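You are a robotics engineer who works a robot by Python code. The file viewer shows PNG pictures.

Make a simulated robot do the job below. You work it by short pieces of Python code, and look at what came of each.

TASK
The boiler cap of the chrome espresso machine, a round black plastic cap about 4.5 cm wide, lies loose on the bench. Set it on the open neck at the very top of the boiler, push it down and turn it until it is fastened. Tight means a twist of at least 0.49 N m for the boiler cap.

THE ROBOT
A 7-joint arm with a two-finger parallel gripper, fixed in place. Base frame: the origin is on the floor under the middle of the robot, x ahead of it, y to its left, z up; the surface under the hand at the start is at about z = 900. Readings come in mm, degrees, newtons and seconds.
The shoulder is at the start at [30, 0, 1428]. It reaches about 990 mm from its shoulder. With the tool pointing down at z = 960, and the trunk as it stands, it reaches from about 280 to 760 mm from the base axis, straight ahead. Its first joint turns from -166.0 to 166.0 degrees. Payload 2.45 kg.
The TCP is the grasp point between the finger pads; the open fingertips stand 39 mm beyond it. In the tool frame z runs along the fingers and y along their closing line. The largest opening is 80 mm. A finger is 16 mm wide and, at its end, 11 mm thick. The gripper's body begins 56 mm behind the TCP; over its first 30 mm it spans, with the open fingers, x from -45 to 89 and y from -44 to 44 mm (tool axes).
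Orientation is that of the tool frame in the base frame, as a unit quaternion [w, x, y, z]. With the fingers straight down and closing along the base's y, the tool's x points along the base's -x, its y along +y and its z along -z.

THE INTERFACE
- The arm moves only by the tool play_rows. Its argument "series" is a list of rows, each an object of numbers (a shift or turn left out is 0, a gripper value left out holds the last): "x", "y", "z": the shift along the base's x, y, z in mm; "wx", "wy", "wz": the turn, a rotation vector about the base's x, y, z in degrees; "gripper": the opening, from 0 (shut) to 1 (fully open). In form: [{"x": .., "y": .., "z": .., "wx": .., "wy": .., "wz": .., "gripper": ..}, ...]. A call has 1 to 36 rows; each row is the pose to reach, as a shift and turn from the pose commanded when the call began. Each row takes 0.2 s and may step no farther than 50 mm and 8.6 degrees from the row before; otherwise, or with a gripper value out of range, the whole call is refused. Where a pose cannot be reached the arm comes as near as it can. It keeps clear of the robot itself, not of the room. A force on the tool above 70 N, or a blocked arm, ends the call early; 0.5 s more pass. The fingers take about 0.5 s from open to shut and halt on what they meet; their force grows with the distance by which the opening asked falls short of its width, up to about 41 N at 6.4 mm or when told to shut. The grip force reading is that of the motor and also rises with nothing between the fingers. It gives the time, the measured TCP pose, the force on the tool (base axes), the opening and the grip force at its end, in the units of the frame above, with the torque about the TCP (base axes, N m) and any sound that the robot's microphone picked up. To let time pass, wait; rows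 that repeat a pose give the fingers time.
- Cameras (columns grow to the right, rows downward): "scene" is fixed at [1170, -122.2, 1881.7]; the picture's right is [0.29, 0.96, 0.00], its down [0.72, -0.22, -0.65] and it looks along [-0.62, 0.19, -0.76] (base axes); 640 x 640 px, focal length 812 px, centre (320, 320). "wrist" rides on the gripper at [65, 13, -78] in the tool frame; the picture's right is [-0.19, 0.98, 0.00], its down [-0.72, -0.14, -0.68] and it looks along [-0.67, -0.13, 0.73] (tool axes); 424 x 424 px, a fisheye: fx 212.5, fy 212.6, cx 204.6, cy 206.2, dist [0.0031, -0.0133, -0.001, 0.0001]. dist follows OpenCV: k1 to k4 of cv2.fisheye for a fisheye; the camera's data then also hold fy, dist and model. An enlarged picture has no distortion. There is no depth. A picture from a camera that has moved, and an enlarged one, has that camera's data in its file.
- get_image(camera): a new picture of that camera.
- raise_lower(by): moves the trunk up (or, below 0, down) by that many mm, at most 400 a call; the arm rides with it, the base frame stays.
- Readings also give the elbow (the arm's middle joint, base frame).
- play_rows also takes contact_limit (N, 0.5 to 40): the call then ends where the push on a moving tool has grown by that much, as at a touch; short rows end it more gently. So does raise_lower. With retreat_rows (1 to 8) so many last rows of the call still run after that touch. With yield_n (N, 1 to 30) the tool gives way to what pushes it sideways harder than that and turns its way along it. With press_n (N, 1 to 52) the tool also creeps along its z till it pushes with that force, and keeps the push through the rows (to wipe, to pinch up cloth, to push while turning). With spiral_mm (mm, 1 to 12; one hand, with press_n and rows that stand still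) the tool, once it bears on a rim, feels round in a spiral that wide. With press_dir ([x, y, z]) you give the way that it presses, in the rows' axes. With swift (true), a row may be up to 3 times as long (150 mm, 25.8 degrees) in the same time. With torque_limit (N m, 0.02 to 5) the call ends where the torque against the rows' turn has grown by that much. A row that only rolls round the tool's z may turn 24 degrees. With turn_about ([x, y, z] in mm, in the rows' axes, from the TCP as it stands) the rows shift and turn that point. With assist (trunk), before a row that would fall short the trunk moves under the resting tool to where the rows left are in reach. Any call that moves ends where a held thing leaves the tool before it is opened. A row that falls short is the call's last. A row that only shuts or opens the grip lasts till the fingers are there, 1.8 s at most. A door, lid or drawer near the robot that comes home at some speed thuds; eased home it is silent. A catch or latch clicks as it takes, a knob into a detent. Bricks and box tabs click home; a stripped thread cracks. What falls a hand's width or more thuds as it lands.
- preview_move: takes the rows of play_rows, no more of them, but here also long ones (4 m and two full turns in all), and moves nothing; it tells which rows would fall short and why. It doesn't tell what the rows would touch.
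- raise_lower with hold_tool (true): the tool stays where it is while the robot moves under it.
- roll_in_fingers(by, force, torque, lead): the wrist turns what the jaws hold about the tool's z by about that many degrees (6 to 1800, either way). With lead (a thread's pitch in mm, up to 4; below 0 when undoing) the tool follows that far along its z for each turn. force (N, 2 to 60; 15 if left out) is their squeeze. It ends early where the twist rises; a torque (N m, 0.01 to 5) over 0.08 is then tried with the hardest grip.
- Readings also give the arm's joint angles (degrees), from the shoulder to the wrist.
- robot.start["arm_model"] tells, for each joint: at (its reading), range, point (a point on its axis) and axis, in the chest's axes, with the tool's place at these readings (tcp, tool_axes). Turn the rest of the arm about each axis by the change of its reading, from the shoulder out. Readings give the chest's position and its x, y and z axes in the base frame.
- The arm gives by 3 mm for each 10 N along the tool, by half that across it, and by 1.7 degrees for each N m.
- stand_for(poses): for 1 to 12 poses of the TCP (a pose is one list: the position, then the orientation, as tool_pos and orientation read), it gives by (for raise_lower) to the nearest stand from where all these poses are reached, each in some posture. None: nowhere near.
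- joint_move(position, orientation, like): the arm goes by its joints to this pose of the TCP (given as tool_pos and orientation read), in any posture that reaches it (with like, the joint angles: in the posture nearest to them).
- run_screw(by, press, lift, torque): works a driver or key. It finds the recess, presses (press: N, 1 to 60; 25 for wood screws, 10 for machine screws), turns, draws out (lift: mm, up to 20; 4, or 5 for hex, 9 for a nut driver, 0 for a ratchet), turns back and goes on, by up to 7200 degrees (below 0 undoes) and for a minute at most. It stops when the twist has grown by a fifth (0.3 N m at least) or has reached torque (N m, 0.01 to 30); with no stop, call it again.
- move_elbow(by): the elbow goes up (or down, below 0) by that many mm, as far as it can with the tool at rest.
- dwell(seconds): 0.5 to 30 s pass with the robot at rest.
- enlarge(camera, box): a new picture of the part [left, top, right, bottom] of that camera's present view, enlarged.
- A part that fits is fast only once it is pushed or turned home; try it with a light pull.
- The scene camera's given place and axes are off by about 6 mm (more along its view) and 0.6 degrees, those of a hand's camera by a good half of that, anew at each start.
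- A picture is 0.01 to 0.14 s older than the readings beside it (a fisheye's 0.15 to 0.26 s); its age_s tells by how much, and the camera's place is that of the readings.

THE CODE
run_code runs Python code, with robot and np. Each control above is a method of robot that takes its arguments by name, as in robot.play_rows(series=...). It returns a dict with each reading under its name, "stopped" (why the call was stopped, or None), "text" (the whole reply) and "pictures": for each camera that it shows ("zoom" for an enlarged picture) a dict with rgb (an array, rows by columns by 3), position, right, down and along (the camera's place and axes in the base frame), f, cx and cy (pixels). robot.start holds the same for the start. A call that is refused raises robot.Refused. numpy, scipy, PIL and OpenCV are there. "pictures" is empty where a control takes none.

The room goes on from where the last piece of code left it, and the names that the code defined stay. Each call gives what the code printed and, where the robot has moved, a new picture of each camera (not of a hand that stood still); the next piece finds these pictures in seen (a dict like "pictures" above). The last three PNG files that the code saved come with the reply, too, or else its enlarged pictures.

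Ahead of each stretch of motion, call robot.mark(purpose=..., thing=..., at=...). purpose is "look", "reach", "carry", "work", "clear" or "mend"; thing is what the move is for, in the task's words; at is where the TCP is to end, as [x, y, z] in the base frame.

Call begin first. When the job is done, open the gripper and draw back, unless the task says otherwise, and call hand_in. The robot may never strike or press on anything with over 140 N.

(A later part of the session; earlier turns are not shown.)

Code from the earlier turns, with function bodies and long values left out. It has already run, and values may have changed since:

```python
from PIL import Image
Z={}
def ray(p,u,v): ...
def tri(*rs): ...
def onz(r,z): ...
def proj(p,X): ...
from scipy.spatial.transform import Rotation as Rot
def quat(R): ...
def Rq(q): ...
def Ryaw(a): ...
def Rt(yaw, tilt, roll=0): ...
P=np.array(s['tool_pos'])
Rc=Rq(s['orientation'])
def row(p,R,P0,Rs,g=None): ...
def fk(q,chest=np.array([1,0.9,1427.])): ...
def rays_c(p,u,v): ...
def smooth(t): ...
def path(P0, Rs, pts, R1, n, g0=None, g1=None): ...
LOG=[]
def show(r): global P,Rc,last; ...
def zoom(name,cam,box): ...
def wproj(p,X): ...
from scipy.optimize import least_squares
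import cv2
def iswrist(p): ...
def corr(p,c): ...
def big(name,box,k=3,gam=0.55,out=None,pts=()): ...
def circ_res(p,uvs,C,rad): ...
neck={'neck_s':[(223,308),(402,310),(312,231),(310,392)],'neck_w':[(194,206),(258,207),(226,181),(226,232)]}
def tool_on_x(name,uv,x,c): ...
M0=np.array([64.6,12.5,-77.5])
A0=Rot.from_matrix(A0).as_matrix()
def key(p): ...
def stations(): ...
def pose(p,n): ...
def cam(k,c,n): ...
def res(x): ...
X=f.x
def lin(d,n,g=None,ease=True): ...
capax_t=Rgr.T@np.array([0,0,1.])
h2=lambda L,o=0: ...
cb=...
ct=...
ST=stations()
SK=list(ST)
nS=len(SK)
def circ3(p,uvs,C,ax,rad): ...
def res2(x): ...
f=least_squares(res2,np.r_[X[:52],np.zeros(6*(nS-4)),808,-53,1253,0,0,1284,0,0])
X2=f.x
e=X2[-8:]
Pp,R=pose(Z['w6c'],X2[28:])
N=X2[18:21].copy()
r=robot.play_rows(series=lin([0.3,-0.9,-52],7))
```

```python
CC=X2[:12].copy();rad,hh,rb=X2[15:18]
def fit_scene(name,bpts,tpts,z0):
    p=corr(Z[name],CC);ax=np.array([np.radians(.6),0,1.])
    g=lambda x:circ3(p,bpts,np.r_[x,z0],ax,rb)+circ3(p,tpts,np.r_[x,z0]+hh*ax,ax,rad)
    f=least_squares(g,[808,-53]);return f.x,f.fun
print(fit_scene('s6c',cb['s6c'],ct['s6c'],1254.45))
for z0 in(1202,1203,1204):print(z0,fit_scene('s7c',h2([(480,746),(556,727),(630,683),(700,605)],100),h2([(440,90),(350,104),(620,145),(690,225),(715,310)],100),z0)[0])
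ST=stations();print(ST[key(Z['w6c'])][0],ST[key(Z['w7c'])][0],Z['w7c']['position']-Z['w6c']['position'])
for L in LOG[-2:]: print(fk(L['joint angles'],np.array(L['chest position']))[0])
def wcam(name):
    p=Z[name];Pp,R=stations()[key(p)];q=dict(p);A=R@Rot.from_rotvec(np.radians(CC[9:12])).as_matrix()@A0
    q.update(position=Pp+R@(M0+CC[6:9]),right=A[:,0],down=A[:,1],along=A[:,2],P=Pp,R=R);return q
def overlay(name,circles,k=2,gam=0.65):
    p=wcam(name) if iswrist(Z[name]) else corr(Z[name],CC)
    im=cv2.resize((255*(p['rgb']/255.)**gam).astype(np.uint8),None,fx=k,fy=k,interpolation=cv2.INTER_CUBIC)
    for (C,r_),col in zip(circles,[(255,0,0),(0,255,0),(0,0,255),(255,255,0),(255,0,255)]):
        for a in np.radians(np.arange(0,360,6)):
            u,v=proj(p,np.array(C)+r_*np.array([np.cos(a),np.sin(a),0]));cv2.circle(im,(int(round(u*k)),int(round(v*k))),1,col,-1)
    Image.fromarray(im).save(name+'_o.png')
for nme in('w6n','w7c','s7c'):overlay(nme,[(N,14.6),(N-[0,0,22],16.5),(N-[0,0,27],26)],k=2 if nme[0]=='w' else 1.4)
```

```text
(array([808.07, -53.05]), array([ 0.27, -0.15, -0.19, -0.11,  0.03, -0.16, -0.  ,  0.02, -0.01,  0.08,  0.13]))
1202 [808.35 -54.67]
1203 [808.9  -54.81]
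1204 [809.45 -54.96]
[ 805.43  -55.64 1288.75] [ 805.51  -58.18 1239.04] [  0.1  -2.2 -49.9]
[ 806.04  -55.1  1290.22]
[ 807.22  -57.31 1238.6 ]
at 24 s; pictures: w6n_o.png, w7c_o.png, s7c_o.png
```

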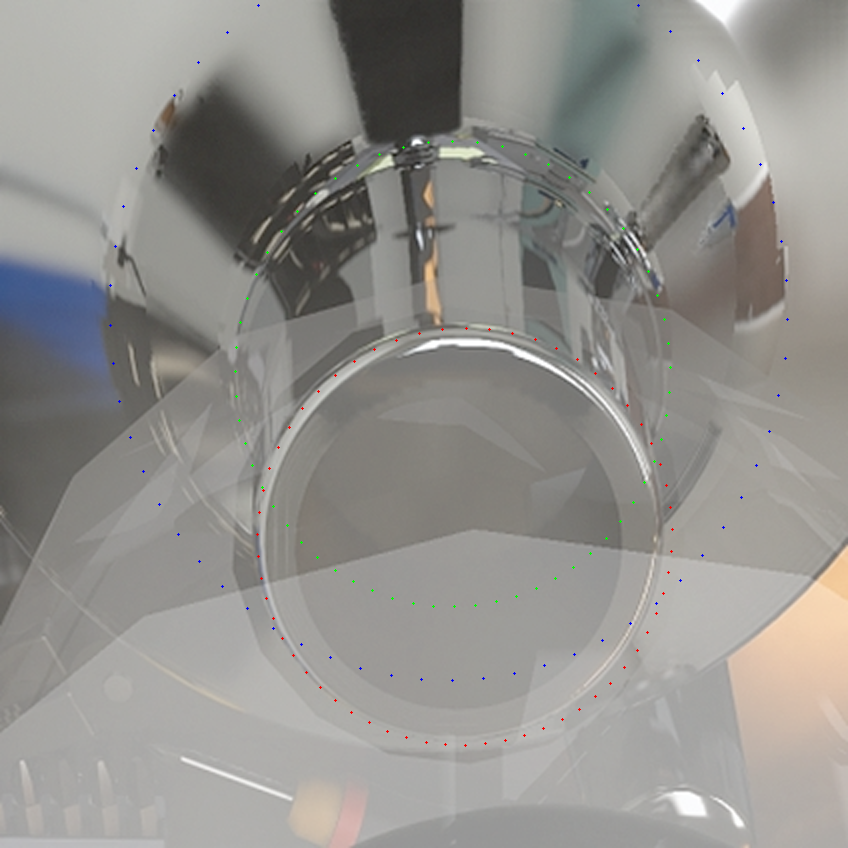

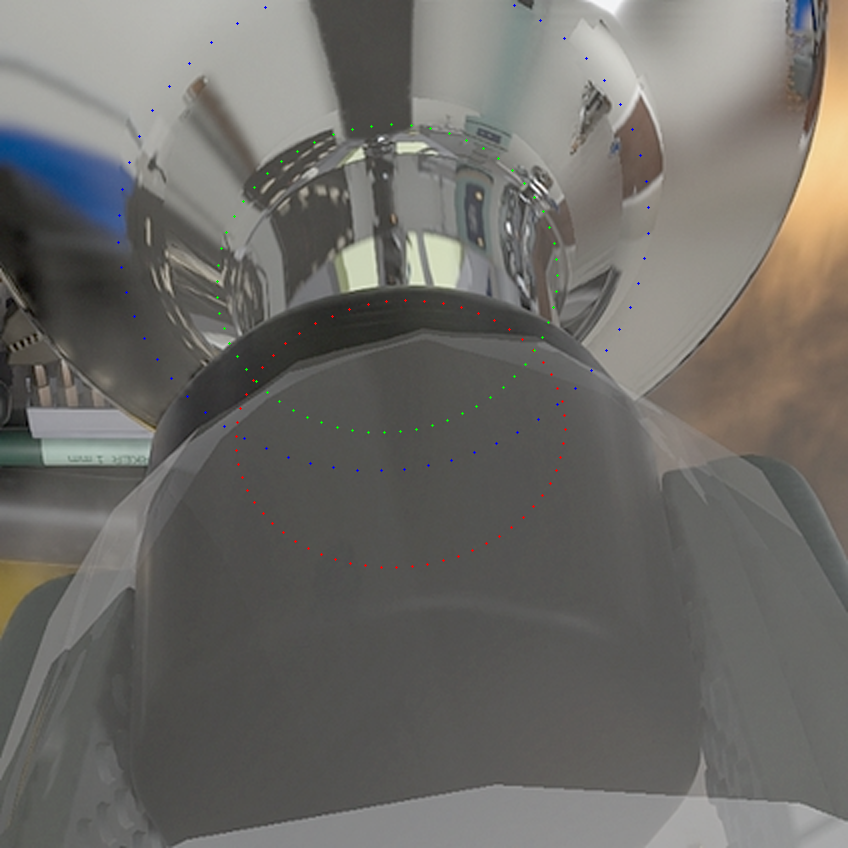

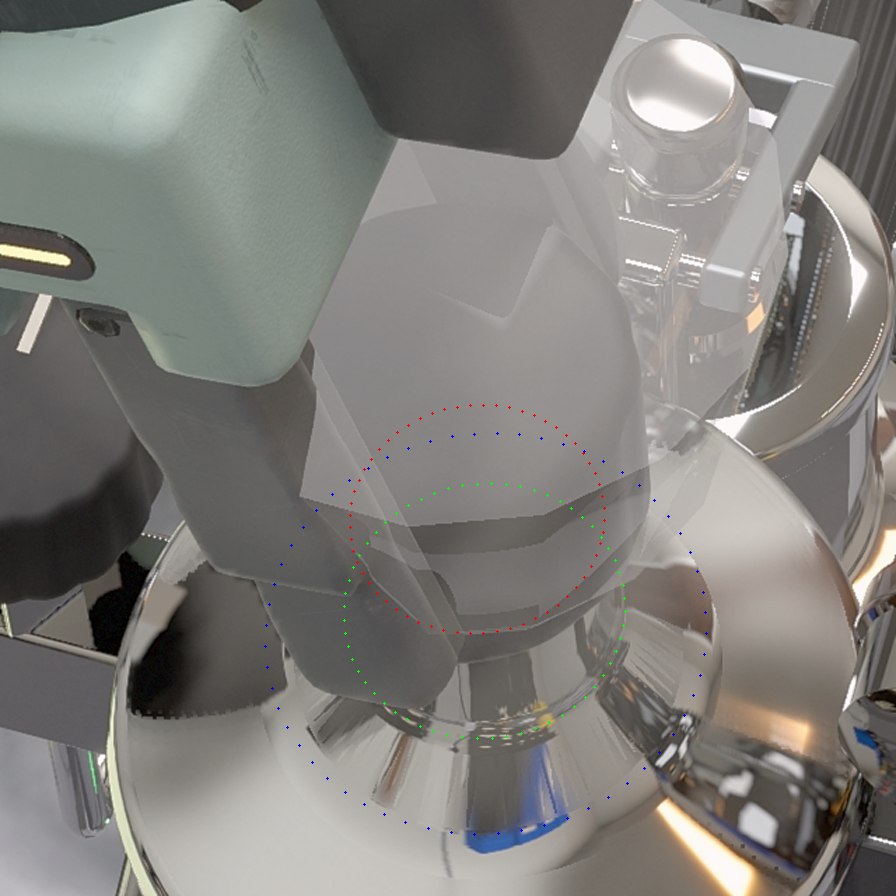

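```python
rows=[dict(x=-0.6,y=1.6,z=-2.0*i) for i in range(1,15)]
r=robot.play_rows(series=rows,contact_limit=6);show(r)
zoom('w8c','wrist',[155,88,265,198]);zoom('s8c','scene',[225,430,335,540])
big('w8c',[0,0,424,424],2,0.6);big('s8c',[100,100,560,640],2,0.7)
```

```text
clock: 26.8
tool_pos: [805.5, -57.0, 1223.0]
orientation: [0.118, -0.448, 0.884, 0.059]
wrist_force: [0.3, 2.0, 1.6]
torque: [0.01, -0.02, -0.01]
gripper_width: 42.5
grasp_force: 40.9
joint angles: [14.2, 69.8, 17.8, 45.5, -3.8, 58.4, -60.9]
elbow: [416.2, -85.4, 1532.2]
joints allow a turn about the tool's z of: [250.0, -120.0]
trunk travel left (down, up): [-457.0, 83.0]
chest position: [1.4, 1.4, 1427.3]
chest axes: [[1.0, -0.0001, -0.0002], [0.0001, 1.0, -0.0002], [0.0002, 0.0002, 1.0]]
stopped in row 11: the force on the tool changed by as much as was asked; the commanded pose now lies on the row's line, as far along as the tool got
at 27 s; pictures: scene, wrist, s8c.png, w8c_b.png, s8c_b.png
```

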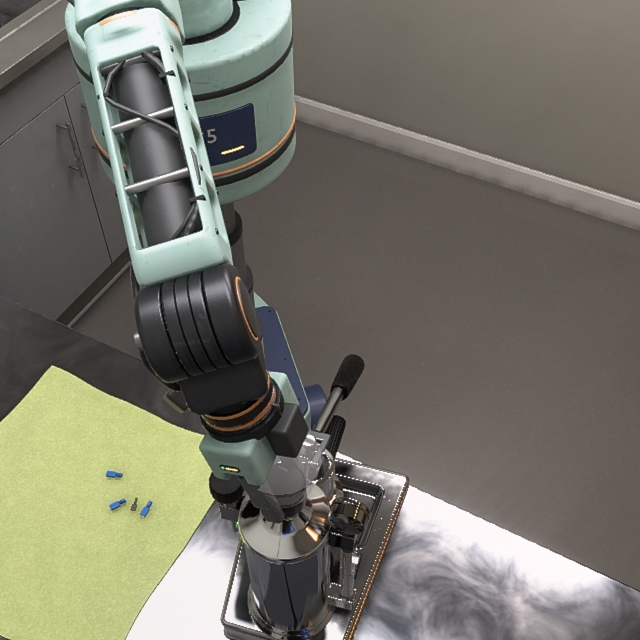

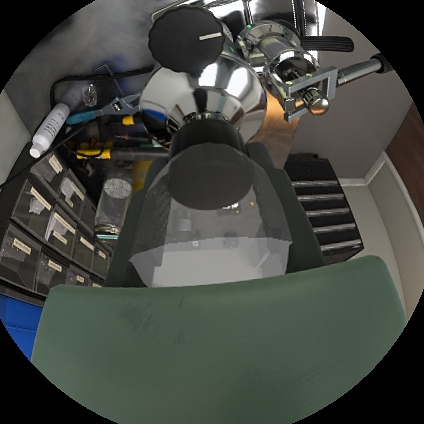

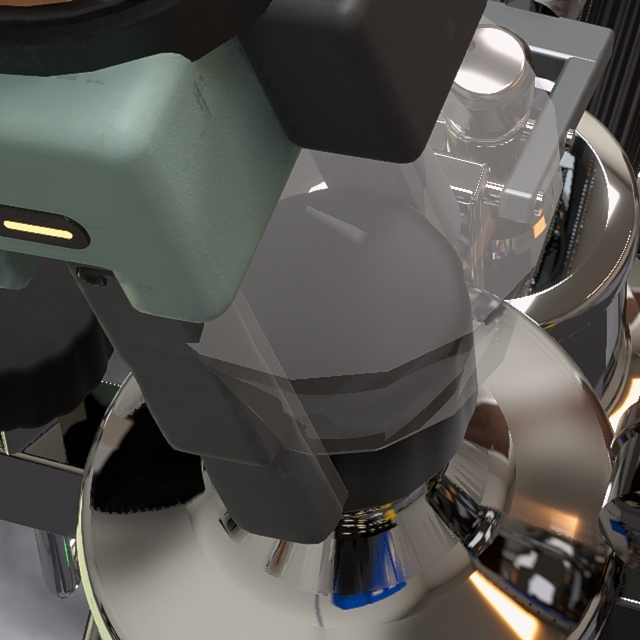

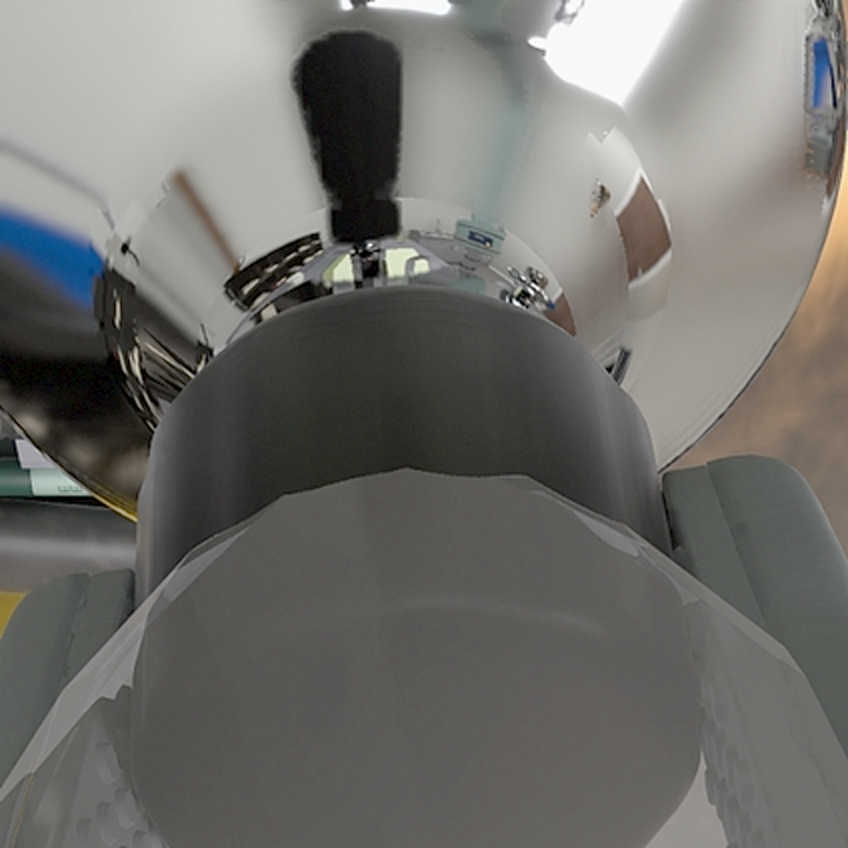

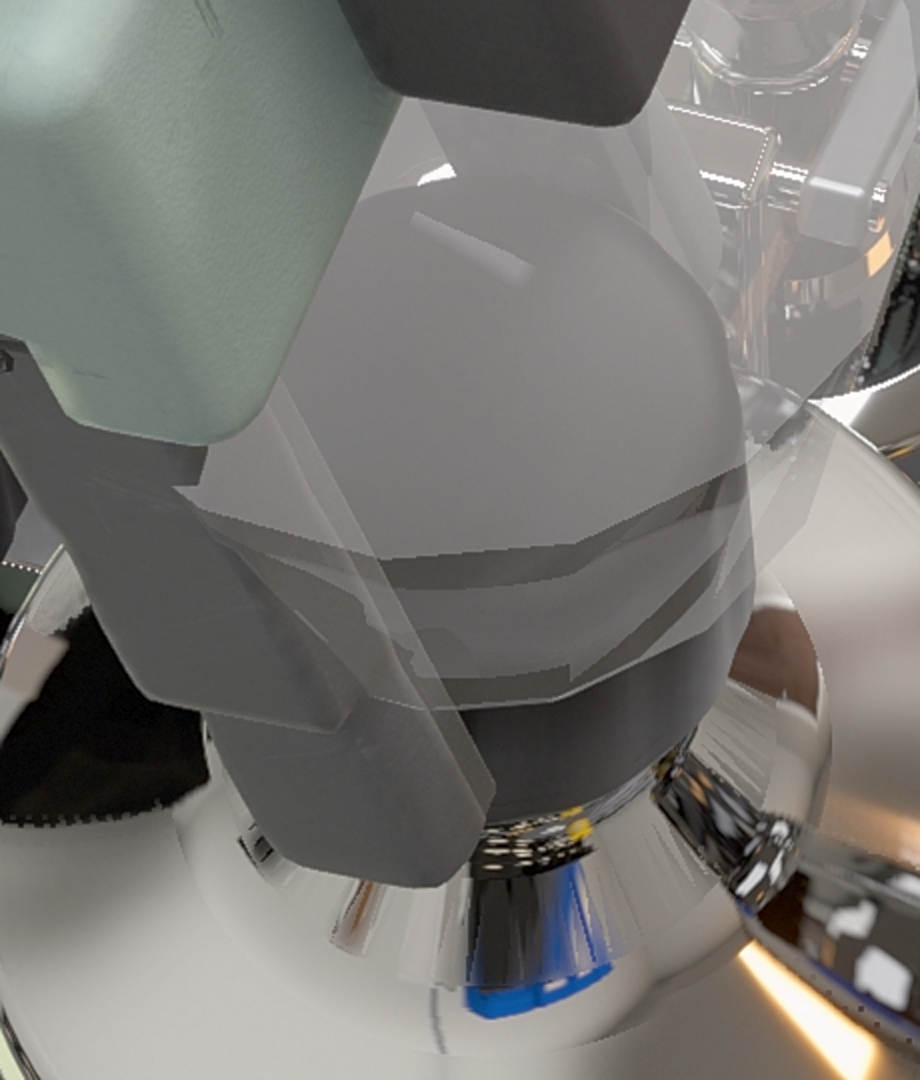

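```python
piv=Rc@np.array([4.9,-0.1,34.7]);print(piv)
ang=np.cumsum([0,0,3,6]+[8]*11+[7,4,2]);print(ang)
rows=[dict(wz=-float(a)) for a in ang]
chk=[row(P+piv-Rot.from_euler('z',-a,degrees=True).apply(piv),Rot.from_euler('z',-a,degrees=True).as_matrix()@Rc,P,Rc) for a in ang]
pv=robot.preview_move(series=chk)['text'];print(pv)
robot.mark(purpose='work',thing='boiler cap',at=(P+piv-Rot.from_euler('z',-110,degrees=True).apply(piv)).tolist())
if pv.startswith('every'):
    r=robot.play_rows(series=rows,turn_about=piv.tolist(),press_n=12,press_dir=[0,0,-1],torque_limit=0.45);show(r)
zoom('w9c','wrist',[155,88,265,198]);zoom('s9c','scene',[225,430,335,540])
big('w9c',[0,0,424,424],2,0.6)
```

```text
[  2.69   3.42 -34.77]
[  0   0   3   9  17  25  33  41  49  57  65  73  81  89  97 104 108 110]
every row is in reach
clock: 30.9
tool_pos: [806.1, -49.2, 1221.7]
orientation: [0.118, 0.463, 0.877, -0.062]
wrist_force: [-1.0, 3.3, 10.9]
torque: [0.06, 0.11, 0.06]
gripper_width: 42.5
grasp_force: 41.0
joint angles: [-7.7, 69.5, -21.4, 47.4, 8.7, 56.2, 52.7]
elbow: [421.2, 38.6, 1536.9]
joints allow a turn about the tool's z of: [130.0, -250.0]
trunk travel left (down, up): [-457.0, 83.0]
chest position: [-1.8, 0.1, 1427.7]
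chest axes: [[1.0, -0.0001, 0.0005], [0.0001, 1.0, -0.0004], [-0.0005, 0.0004, 1.0]]
at 31 s; pictures: scene, wrist, w9c.png, s9c.png, w9c_b.png
```

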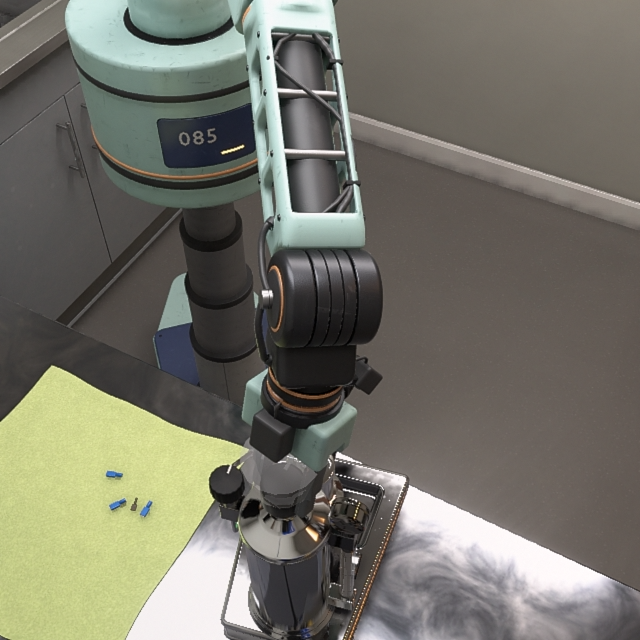

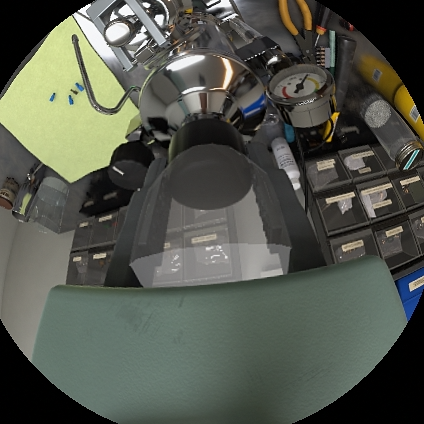

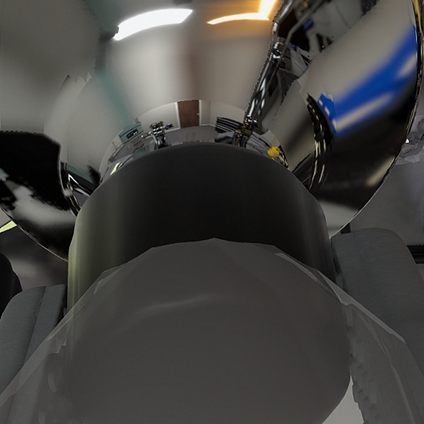

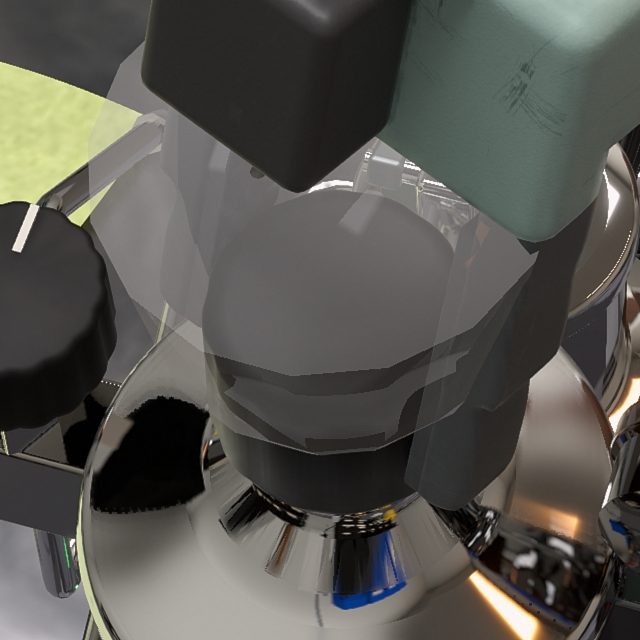

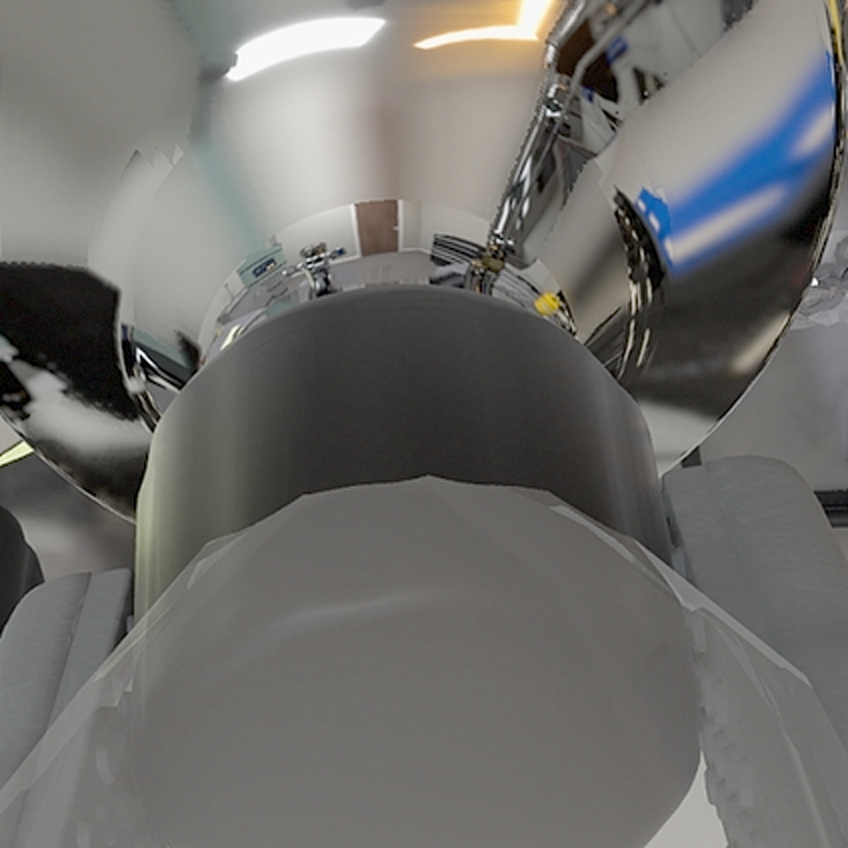

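```python
for n,a,b,c in [('gauge',(412,375),'neck_w',(359,208)),('knob',(157,310),'neck_w',(103,128))]:
    x,e=tri(ray(corr(Z['mach_s'],CC),*a),ray(wcam(b),*c));print(n,x,e,np.hypot(*(x-N)[:2]))
Pp,Rm=stations()[key(Z['w9c'])];print(Pp,Rot.from_matrix(Rm@Rc.T).as_rotvec(degrees=True))
Rm=Rot.from_matrix([Rm,Rc]).mean().as_matrix()
yaw0=np.degrees(np.arctan2(-Rm[0,1],Rm[1,1]));print(yaw0,np.degrees(np.arccos(-Rm[2,2])))
pv_=Rm@np.array([4.9,-0.1,34.7]);d=np.array([pv_[0],pv_[1]+0.4,4.0]);print(d)
g=0.70
rows=[dict(z=2.5,gripper=g),dict(z=3.5,gripper=g),dict(z=4,gripper=g)]
R1=Ryaw(yaw0+30);w=Rot.from_matrix(R1@Rm.T).as_rotvec()
for t in(0.12,0.32,0.54,0.77,1.0):
    rows.append(row(P+[d[0]*t,d[1]*t,4],Rot.from_rotvec(w*t).as_matrix()@Rm,P,Rm,g))
for a in np.cumsum([14,20,23,23,23,23,22,17,10,4]): rows.append(row(P+d,Ryaw(yaw0+30+a),P,Rm,g))
print(yaw0+30+a,robot.preview_move(series=rows)['text'])
```

```text
gauge [ 834.96    2.99 1177.31] [np.float64(0.35154262005105236), np.float64(0.3515426200510395)] 62.25287342133312
knob [ 768.01 -101.12 1176.62] [np.float64(0.11500849362466707), np.float64(0.1150084936246365)] 62.566022395258265
[ 806.06  -49.35 1222.09] [-0.09 -0.09 -0.05]
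-55.68254291002832 15.372870448923914
[ 2.46 -3.34  4.  ]
153.3174570899717 would fall short: row 16, 17, 18 (row 16: joint 7 at its end (1 is at the shoulder); short by 2.0 mm and 37.0 degrees; another posture of the arm reaches the last pose; with assist the robot looks for a place from which the rows are in reach)
at 31 s; pictures: scene, wrist
```

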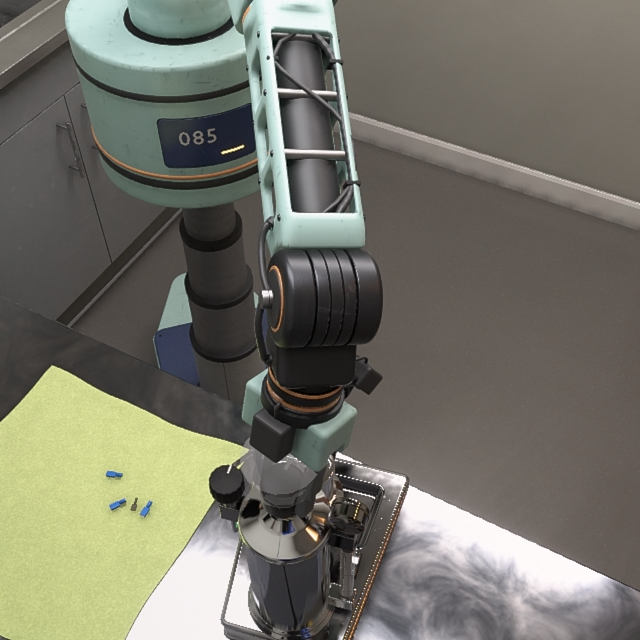

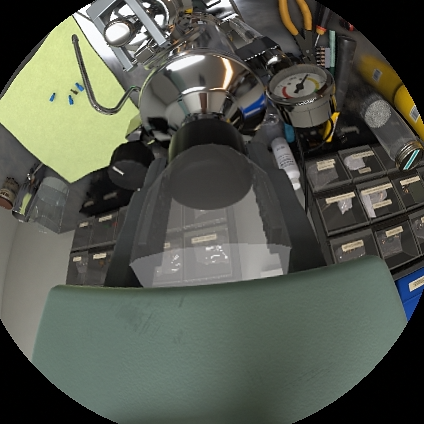

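```python
def unwrap(rows):
    prev=np.zeros(3)
    for q in rows:
        w=np.array([q.get('wx',0),q.get('wy',0),q.get('wz',0)],float);n=np.linalg.norm(w)
        if n>1:
            w2=w*(n-360)/n
            if np.linalg.norm(w2-prev)<np.linalg.norm(w-prev): w=w2
        q.update(wx=float(w[0]),wy=float(w[1]),wz=float(w[2]));prev=w
    return rows
rows=unwrap(rows);pv=robot.preview_move(series=rows)['text'];print(pv)
if pv.startswith('every'):
    robot.mark(purpose='work',thing='boiler cap',at=[808.3,-53,1222])
    r=robot.play_rows(series=rows);show(r)
    zoom('w10c','wrist',[135,88,285,238]);zoom('s10c','scene',[225,430,335,540])
    big('w10c',[0,0,424,424],2,0.6)
```

```text
every row is in reach
clock: 34.9
tool_pos: [808.7, -54.1, 1219.3]
orientation: [-0.001, 0.972, -0.233, 0.002]
wrist_force: [0.1, -0.6, -0.8]
torque: [0.04, 0.03, -0.02]
gripper_width: 56.3
grasp_force: 0.1
joint angles: [6.0, 78.7, 10.1, 24.6, -10.1, 76.8, -154.9]
elbow: [432.7, -33.2, 1471.0]
joints allow a turn about the tool's z of: [330.0, -20.0]
trunk travel left (down, up): [-457.0, 83.0]
chest position: [2.4, -0.7, 1428.1]
chest axes: [[1.0, -0.0001, -0.0003], [0.0001, 1.0, 0.0001], [0.0003, -0.0001, 1.0]]
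at 35 s; pictures: scene, wrist, w10c.png, s10c.png, w10c_b.png
```

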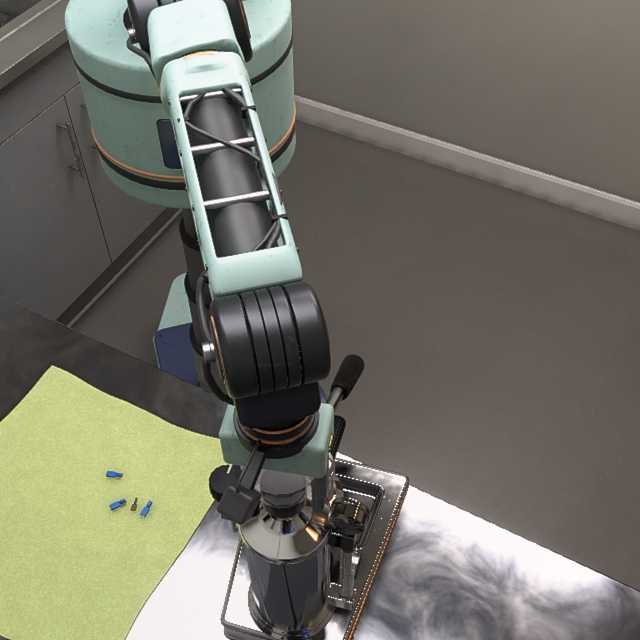

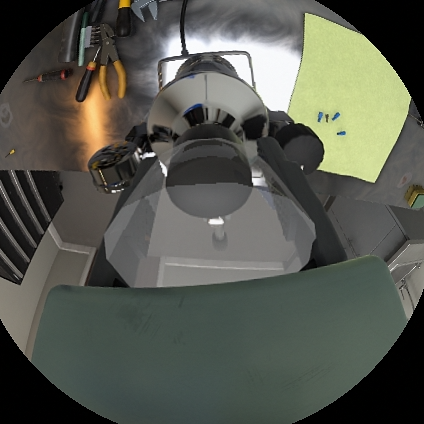

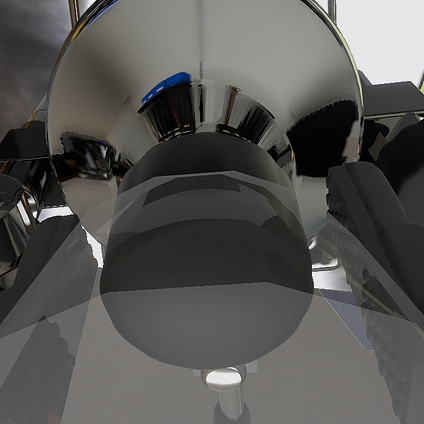

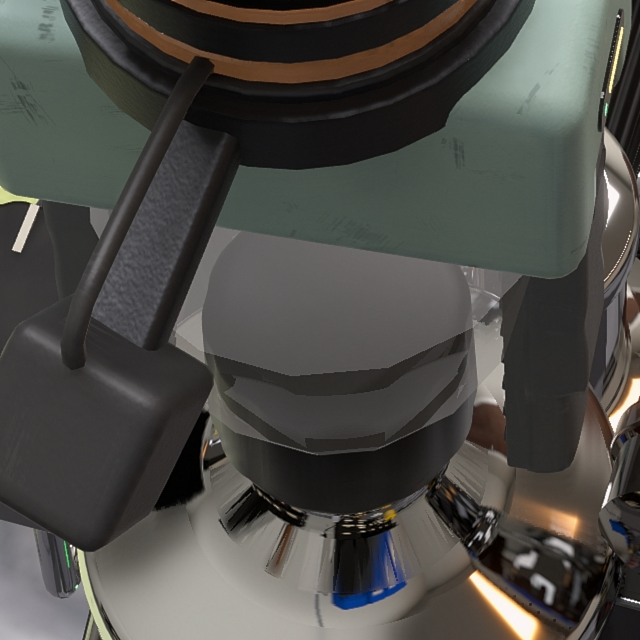

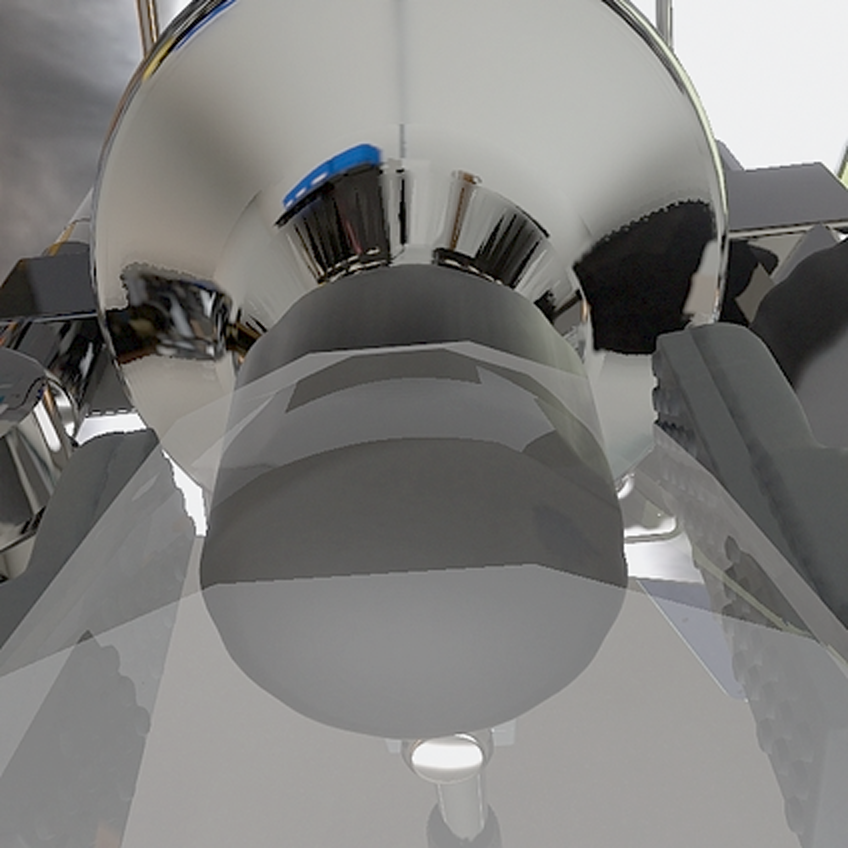

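```python
def fit_w(name,bpts,tpts,z0=None):
    p=wcam(name);ax=np.array([0,0,1.])
    g=lambda x:circ3(p,bpts,x,ax,rb)+circ3(p,tpts,x+hh*ax,ax,rad)+([] if z0 is None else [(x[2]-z0)*0.5])
    f=least_squares(g,[808,-53,1187]);return f.x,f.x-p['P'],f.fun
b=h2([(410,264),(330,281),(270,327),(490,282),(550,325)]);t=h2([(420,739),(310,720),(245,672),(203,595),(515,719),(590,655),(626,580)])
print(fit_w('w10c',b,t));print(fit_w('w10c',b,t,1187))
p=wcam('w10c');print(p['P'],p['R'][:,2]*57.3)
print(fit_scene('s10c',[(340,512),(280,499),(240,470),(400,499),(440,470)],[(203,315),(215,268),(240,232),(470,300)],1187))
```

```text
(array([ 808.57,  -53.67, 1186.7 ]), array([ -0.38,   0.51, -32.78]), array([ 0.01,  0.08, -0.02, -0.13, -0.02, -0.05,  0.13, -0.23,  0.1 ,  0.21, -0.4 ,  0.32]))
(array([ 808.6 ,  -53.7 , 1186.76]), array([ -0.35,   0.49, -32.73]), array([-0.01,  0.07, -0.03, -0.15, -0.04, -0.07,  0.11, -0.24,  0.09,  0.2 , -0.42,  0.31, -0.12]))
[ 808.95  -54.19 1219.49] [  0.3    0.07 -57.3 ]
(array([808.03, -53.14]), array([-0.11, -0.05,  0.12, -0.03, -0.07,  0.57, -0.01, -0.16,  0.57]))
at 35 s; pictures: none, as the robot has not moved
```

```python
robot.mark(purpose='work',thing='boiler cap',at=[808.4,-53.5,1217])
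r=robot.play_rows(series=[dict(x=-0.4,y=0.5,z=0.5,gripper=0.3),dict(x=-0.4,y=0.5,z=0.5,gripper=0)]);show(r)
if not r['stopped'] and np.hypot(*r['wrist_force'][:2])<10 and r['grasp_force']>30:
    ang=np.cumsum([4,9]+[12]*9+[9]+[6]*24);print(ang[-1])
    r=robot.play_rows(series=[dict(wz=-float(a)) for a in ang],press_n=10,torque_limit=0.2);show(r)
zoom('w11c','wrist',[135,88,285,238]);zoom('s11c','scene',[225,430,335,540])
print(np.degrees(np.arctan2(-Rc[0,1],Rc[1,1])))
```

```text
clock: 36.2
tool_pos: [808.5, -53.7, 1218.8]
orientation: [-0.001, 0.973, -0.232, 0.001]
wrist_force: [-2.9, -1.3, 0.5]
torque: [-0.06, 0.02, 0.04]
gripper_width: 42.3
grasp_force: 40.9
joint angles: [6.0, 78.9, 10.1, 24.2, -10.0, 77.0, -154.9]
elbow: [437.4, -33.6, 1467.9]
joints allow a turn about the tool's z of: [330.0, -20.0]
trunk travel left (down, up): [-457.0, 83.0]
chest position: [2.2, -0.6, 1428.1]
chest axes: [[1.0, -0.0001, -0.0002], [0.0001, 1.0, 0.0], [0.0002, 0.0, 1.0]]
274
clock: 44.0
tool_pos: [808.1, -51.9, 1217.8]
orientation: [-0.002, 0.868, 0.496, 0.0]
wrist_force: [-0.5, -0.7, 9.1]
torque: [0.08, 0.21, 0.03]
gripper_width: 42.3
grasp_force: 40.9
joint angles: [1.1, 80.3, -15.7, 21.9, 16.0, 78.6, 113.5]
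elbow: [436.2, -20.3, 1460.2]
joints allow a turn about the tool's z of: [60.0, -290.0]
trunk travel left (down, up): [-457.0, 83.0]
chest position: [-0.6, -0.2, 1426.9]
chest axes: [[1.0, -0.0001, 0.0003], [0.0001, 1.0, 0.0], [-0.0003, 0.0, 1.0]]
-120.51003984500919
at 44 s; pictures: scene, wrist, w11c.png, s11c.png
```

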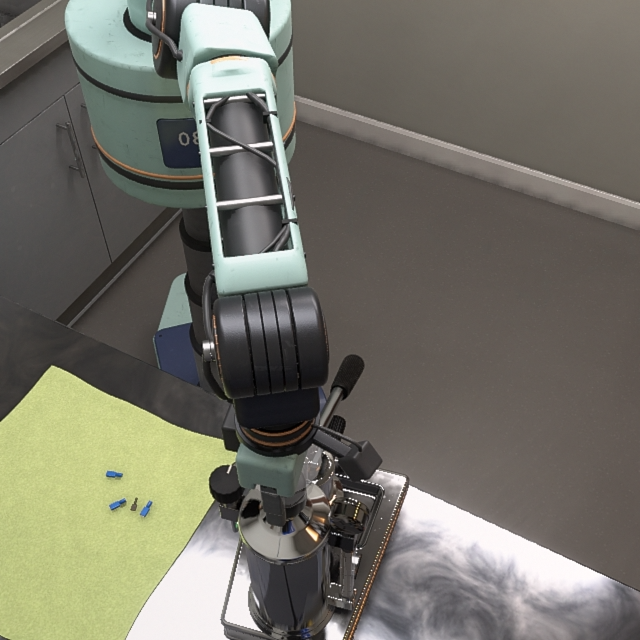

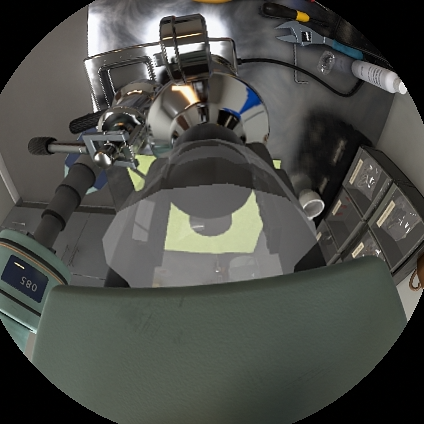

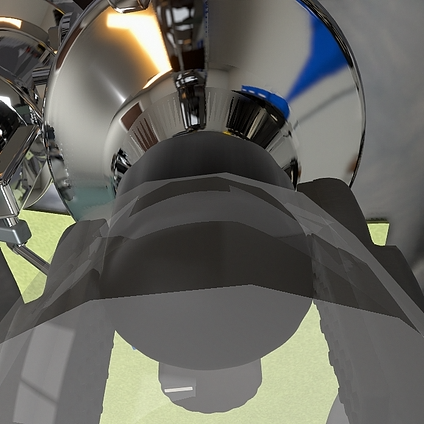

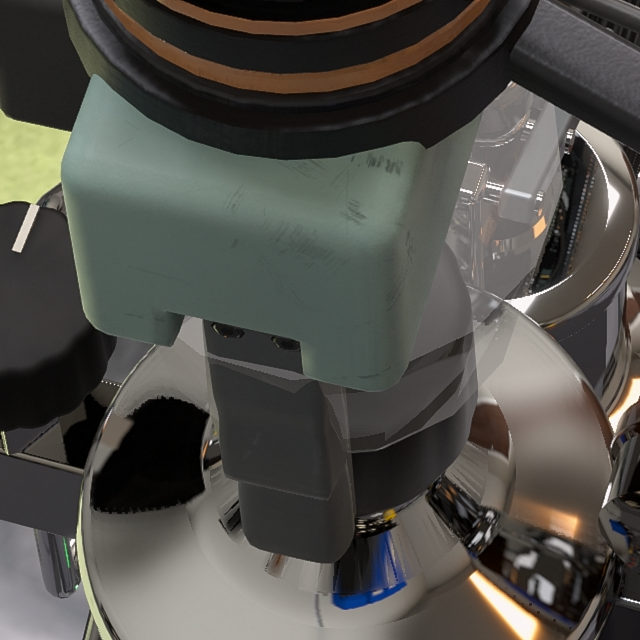

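```python
ims=[]
for k in('s8c','s9c','s10c','s11c'):
    im=Z[k]['rgb'][400:540,340:490];im=(255*(im/255.)**0.6).astype(np.uint8);im=cv2.resize(im,None,fx=4,fy=4,interpolation=cv2.INTER_CUBIC)
    for y in range(0,560,40):im[y,::4]=(255,0,0)
    ims.append(im)
Image.fromarray(np.vstack([np.hstack(ims[:2]),np.hstack(ims[2:])])).save('cmp.png')
big('w11c',[0,0,424,424],2,0.6)
print(wcam('w11c')['P'],wcam('w11c')['R'][:,2]*57.3)
```

```text
[ 808.42  -52.44 1217.9 ] [  0.1    0.15 -57.3 ]
at 44 s; pictures: cmp.png, w11c_b.png
```

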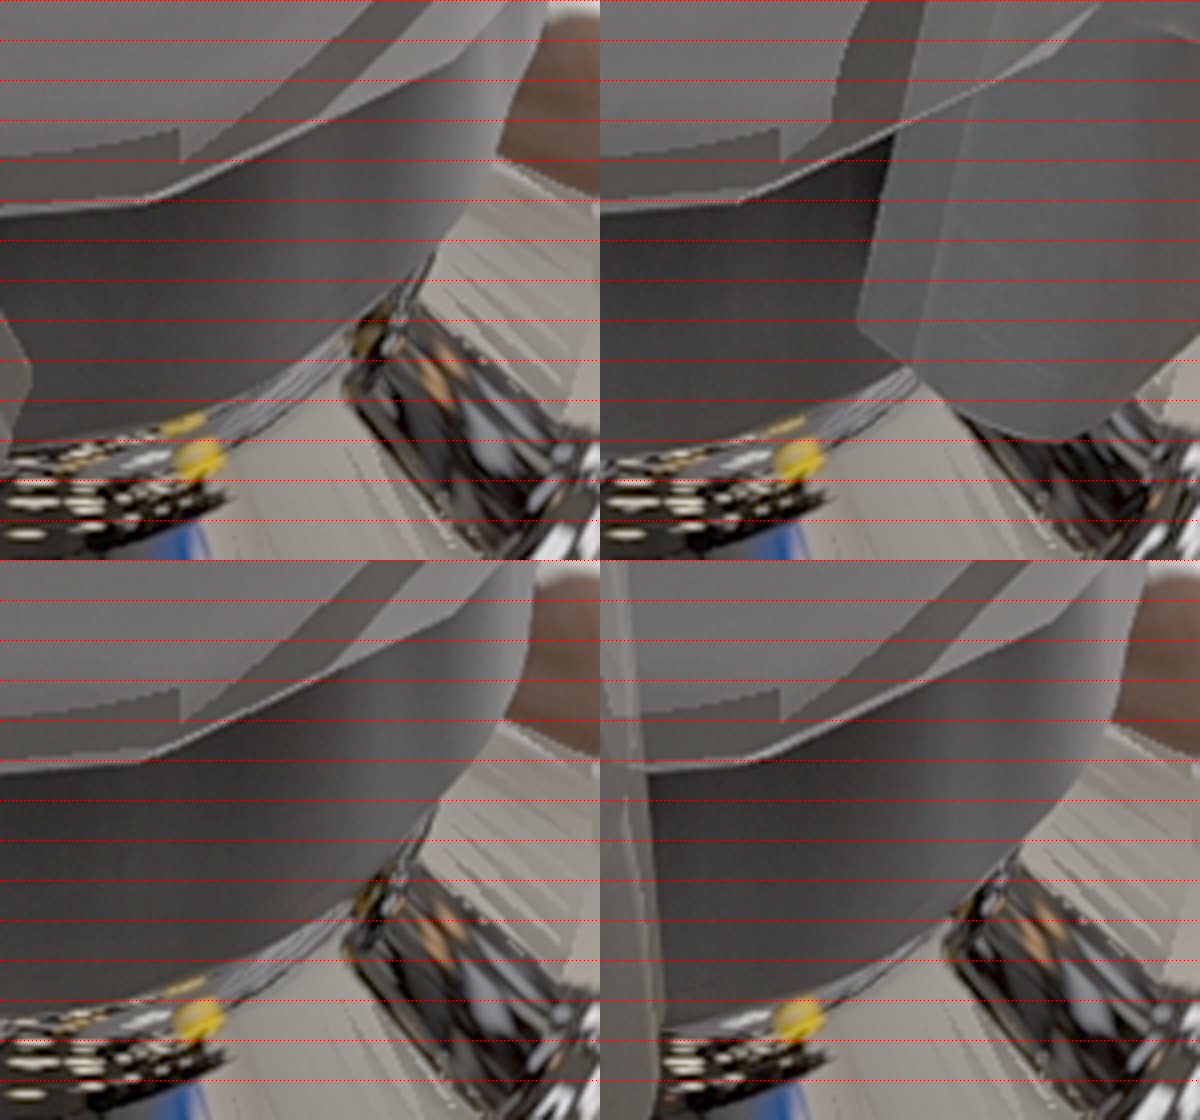

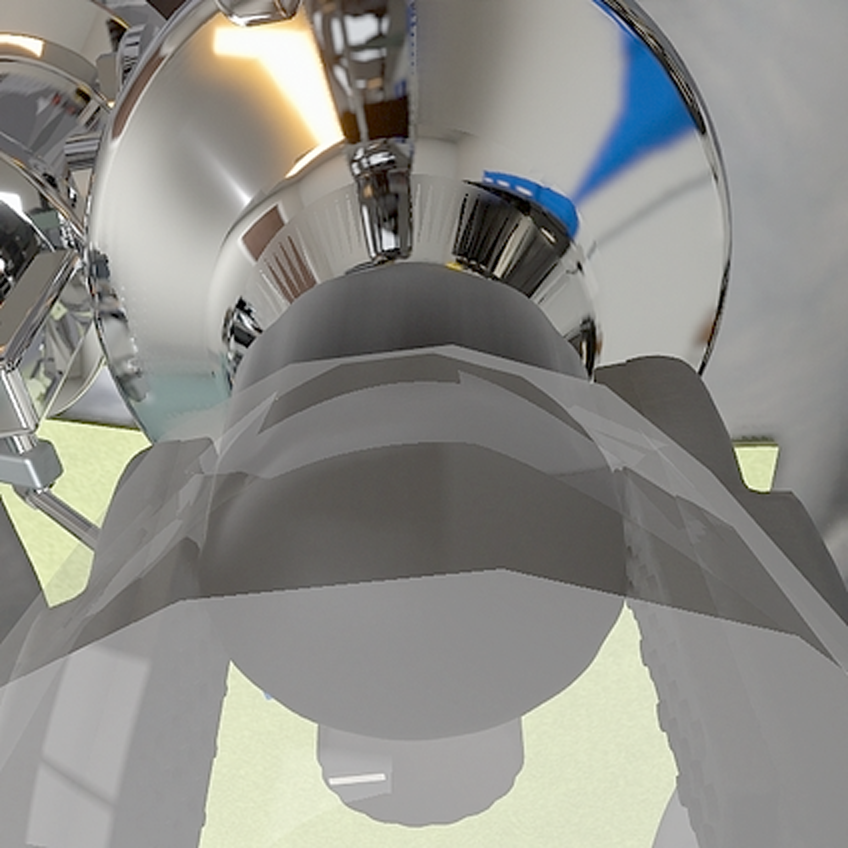

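```python
ang=np.cumsum([4]+[6]*7+[3])
r=robot.play_rows(series=[dict(wz=-float(a)) for a in ang],press_n=10,torque_limit=0.2);show(r)
print(np.degrees(np.arctan2(-Rc[0,1],Rc[1,1])))
```

```text
clock: 46.3
tool_pos: [808.2, -52.2, 1217.5]
orientation: [-0.003, 0.996, 0.092, 0.001]
wrist_force: [-0.7, -0.5, 9.8]
torque: [0.0, 0.15, 0.04]
gripper_width: 42.3
grasp_force: 40.5
joint angles: [0.2, 80.1, -20.0, 23.0, 20.4, 78.1, 161.4]
elbow: [433.1, -17.5, 1458.0]
joints allow a turn about the tool's z of: [10.0, -340.0]
trunk travel left (down, up): [-457.0, 83.0]
chest position: [-0.6, -0.2, 1426.9]
chest axes: [[1.0, -0.0001, 0.0003], [0.0001, 1.0, 0.0], [-0.0003, 0.0, 1.0]]
-169.44476611397855
at 46 s; pictures: scene, wrist
```

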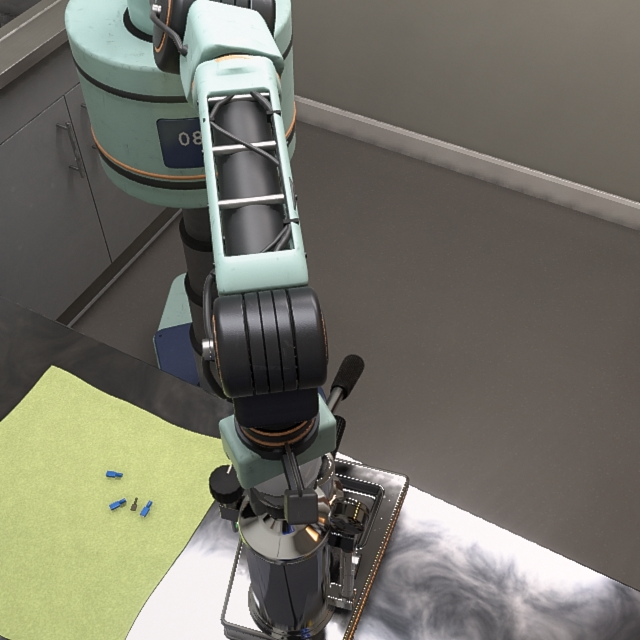

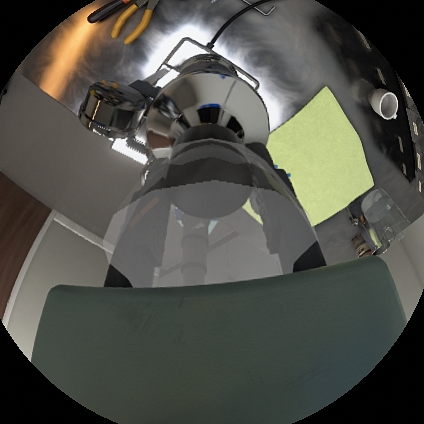

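```python
robot.mark(purpose='work',thing='boiler cap',at=[808.3,-53,1216])
g=0.68
back=np.cumsum([8,17]+[23.5]*11+[17,8]);print(back[-1])
rows=[dict(z=4,gripper=g),dict(z=6,gripper=g),dict(z=6.5,gripper=g)]+[dict(z=6.5,wz=float(a),gripper=g) for a in back]+[dict(z=6.5,wz=float(back[-1]),gripper=0)]
pv=robot.preview_move(series=rows)['text'];print(pv)
if pv.startswith('every'):
    r=robot.play_rows(series=rows);show(r);print(np.degrees(np.arctan2(-Rc[0,1],Rc[1,1])))
    if not r['stopped'] and np.hypot(*r['wrist_force'][:2])<10 and r['grasp_force']>30:
        ang=np.cumsum([4]+[7.5]*34+[4]);print(ang[-1])
        r=robot.play_rows(series=[dict(wz=-float(a)) for a in ang],press_n=10,torque_limit=0.18);show(r)
zoom('w12c','wrist',[135,88,285,238]);zoom('s12c','scene',[225,430,335,540])
print(np.degrees(np.arctan2(-Rc[0,1],Rc[1,1])))
```

```text
308.5
every row is in reach
clock: 51.4
tool_pos: [808.9, -54.2, 1217.7]
orientation: [0.001, 0.936, -0.352, 0.002]
wrist_force: [0.9, -0.6, 0.2]
torque: [-0.03, -0.01, -0.03]
gripper_width: 43.4
grasp_force: 41.8
joint angles: [6.2, 78.9, 11.0, 24.8, -11.1, 76.5, -140.2]
elbow: [432.2, -35.0, 1468.1]
joints allow a turn about the tool's z of: [320.0, -30.0]
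trunk travel left (down, up): [-457.0, 83.0]
chest position: [1.2, -0.4, 1428.4]
chest axes: [[1.0, -0.0001, -0.0006], [0.0001, 1.0, 0.0001], [0.0006, -0.0001, 1.0]]
138.78055499964762
263.0
clock: 54.6
tool_pos: [807.4, -54.5, 1215.6]
orientation: [-0.002, -0.44, 0.898, -0.003]
wrist_force: [-6.5, 0.1, 1.0]
torque: [0.0, 0.01, -0.32]
gripper_width: 43.4
grasp_force: 40.6
joint angles: [4.2, 79.5, 2.1, 23.3, -2.4, 77.3, -55.5]
elbow: [435.5, -27.5, 1461.3]
joints allow a turn about the tool's z of: [230.0, -120.0]
trunk travel left (down, up): [-457.0, 83.0]
chest position: [-0.7, 0.4, 1427.6]
chest axes: [[1.0, -0.0001, 0.0002], [0.0001, 1.0, 0.0], [-0.0002, 0.0, 1.0]]
stopped in row 14: the torque grew by the amount asked; the commanded pose is now the measured one
52.20829769088074
at 55 s; pictures: scene, wrist, w12c.png, s12c.png
```

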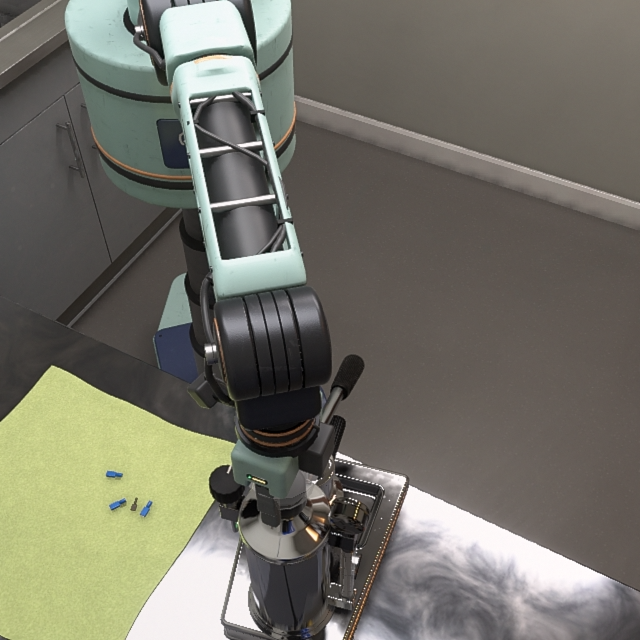

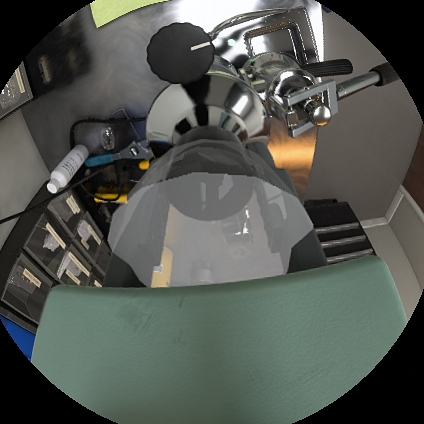

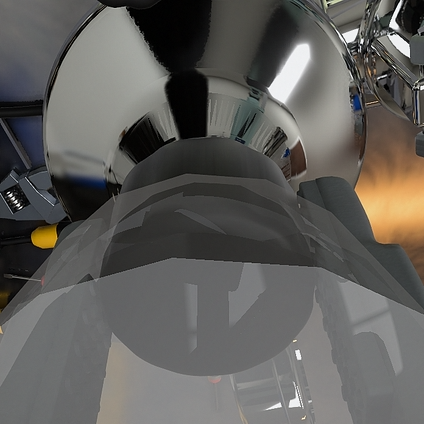

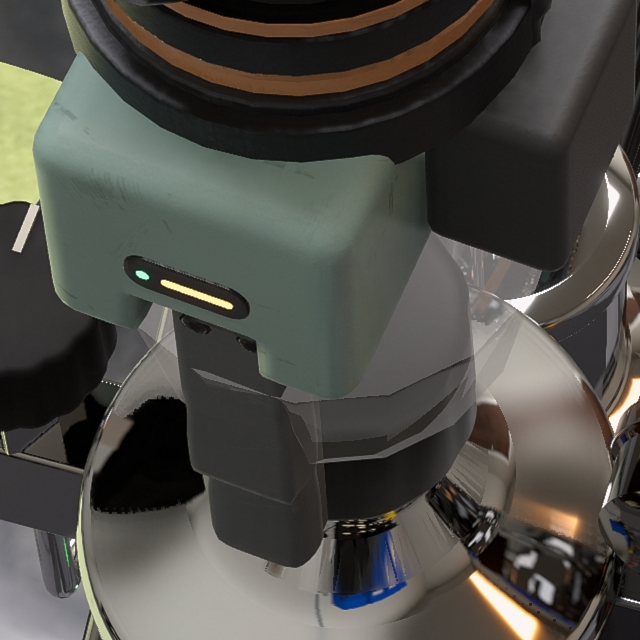

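```python
yaw=lambda:np.degrees(np.arctan2(-Rc[0,1],Rc[1,1]))
r=robot.play_rows(series=[dict(x=-0.3*i,z=-0.8*i,wz=-0.7*i) for i in(1,2,3)]);show(r);print(yaw())
```

```text
clock: 55.7
tool_pos: [807.3, -54.4, 1215.6]
orientation: [-0.001, -0.438, 0.899, -0.004]
wrist_force: [2.2, -1.5, 3.6]
torque: [-0.01, 0.04, 0.34]
gripper_width: 43.4
grasp_force: 40.8
joint angles: [4.3, 78.6, 2.0, 25.0, -2.4, 76.3, -55.2]
elbow: [435.3, -28.1, 1470.1]
joints allow a turn about the tool's z of: [230.0, -120.0]
trunk travel left (down, up): [-457.0, 83.0]
chest position: [1.0, -0.5, 1428.1]
chest axes: [[1.0, 0.0, -0.0003], [0.0, 1.0, 0.0001], [0.0003, -0.0001, 1.0]]
51.952388578762005
at 56 s; pictures: scene, wrist
```

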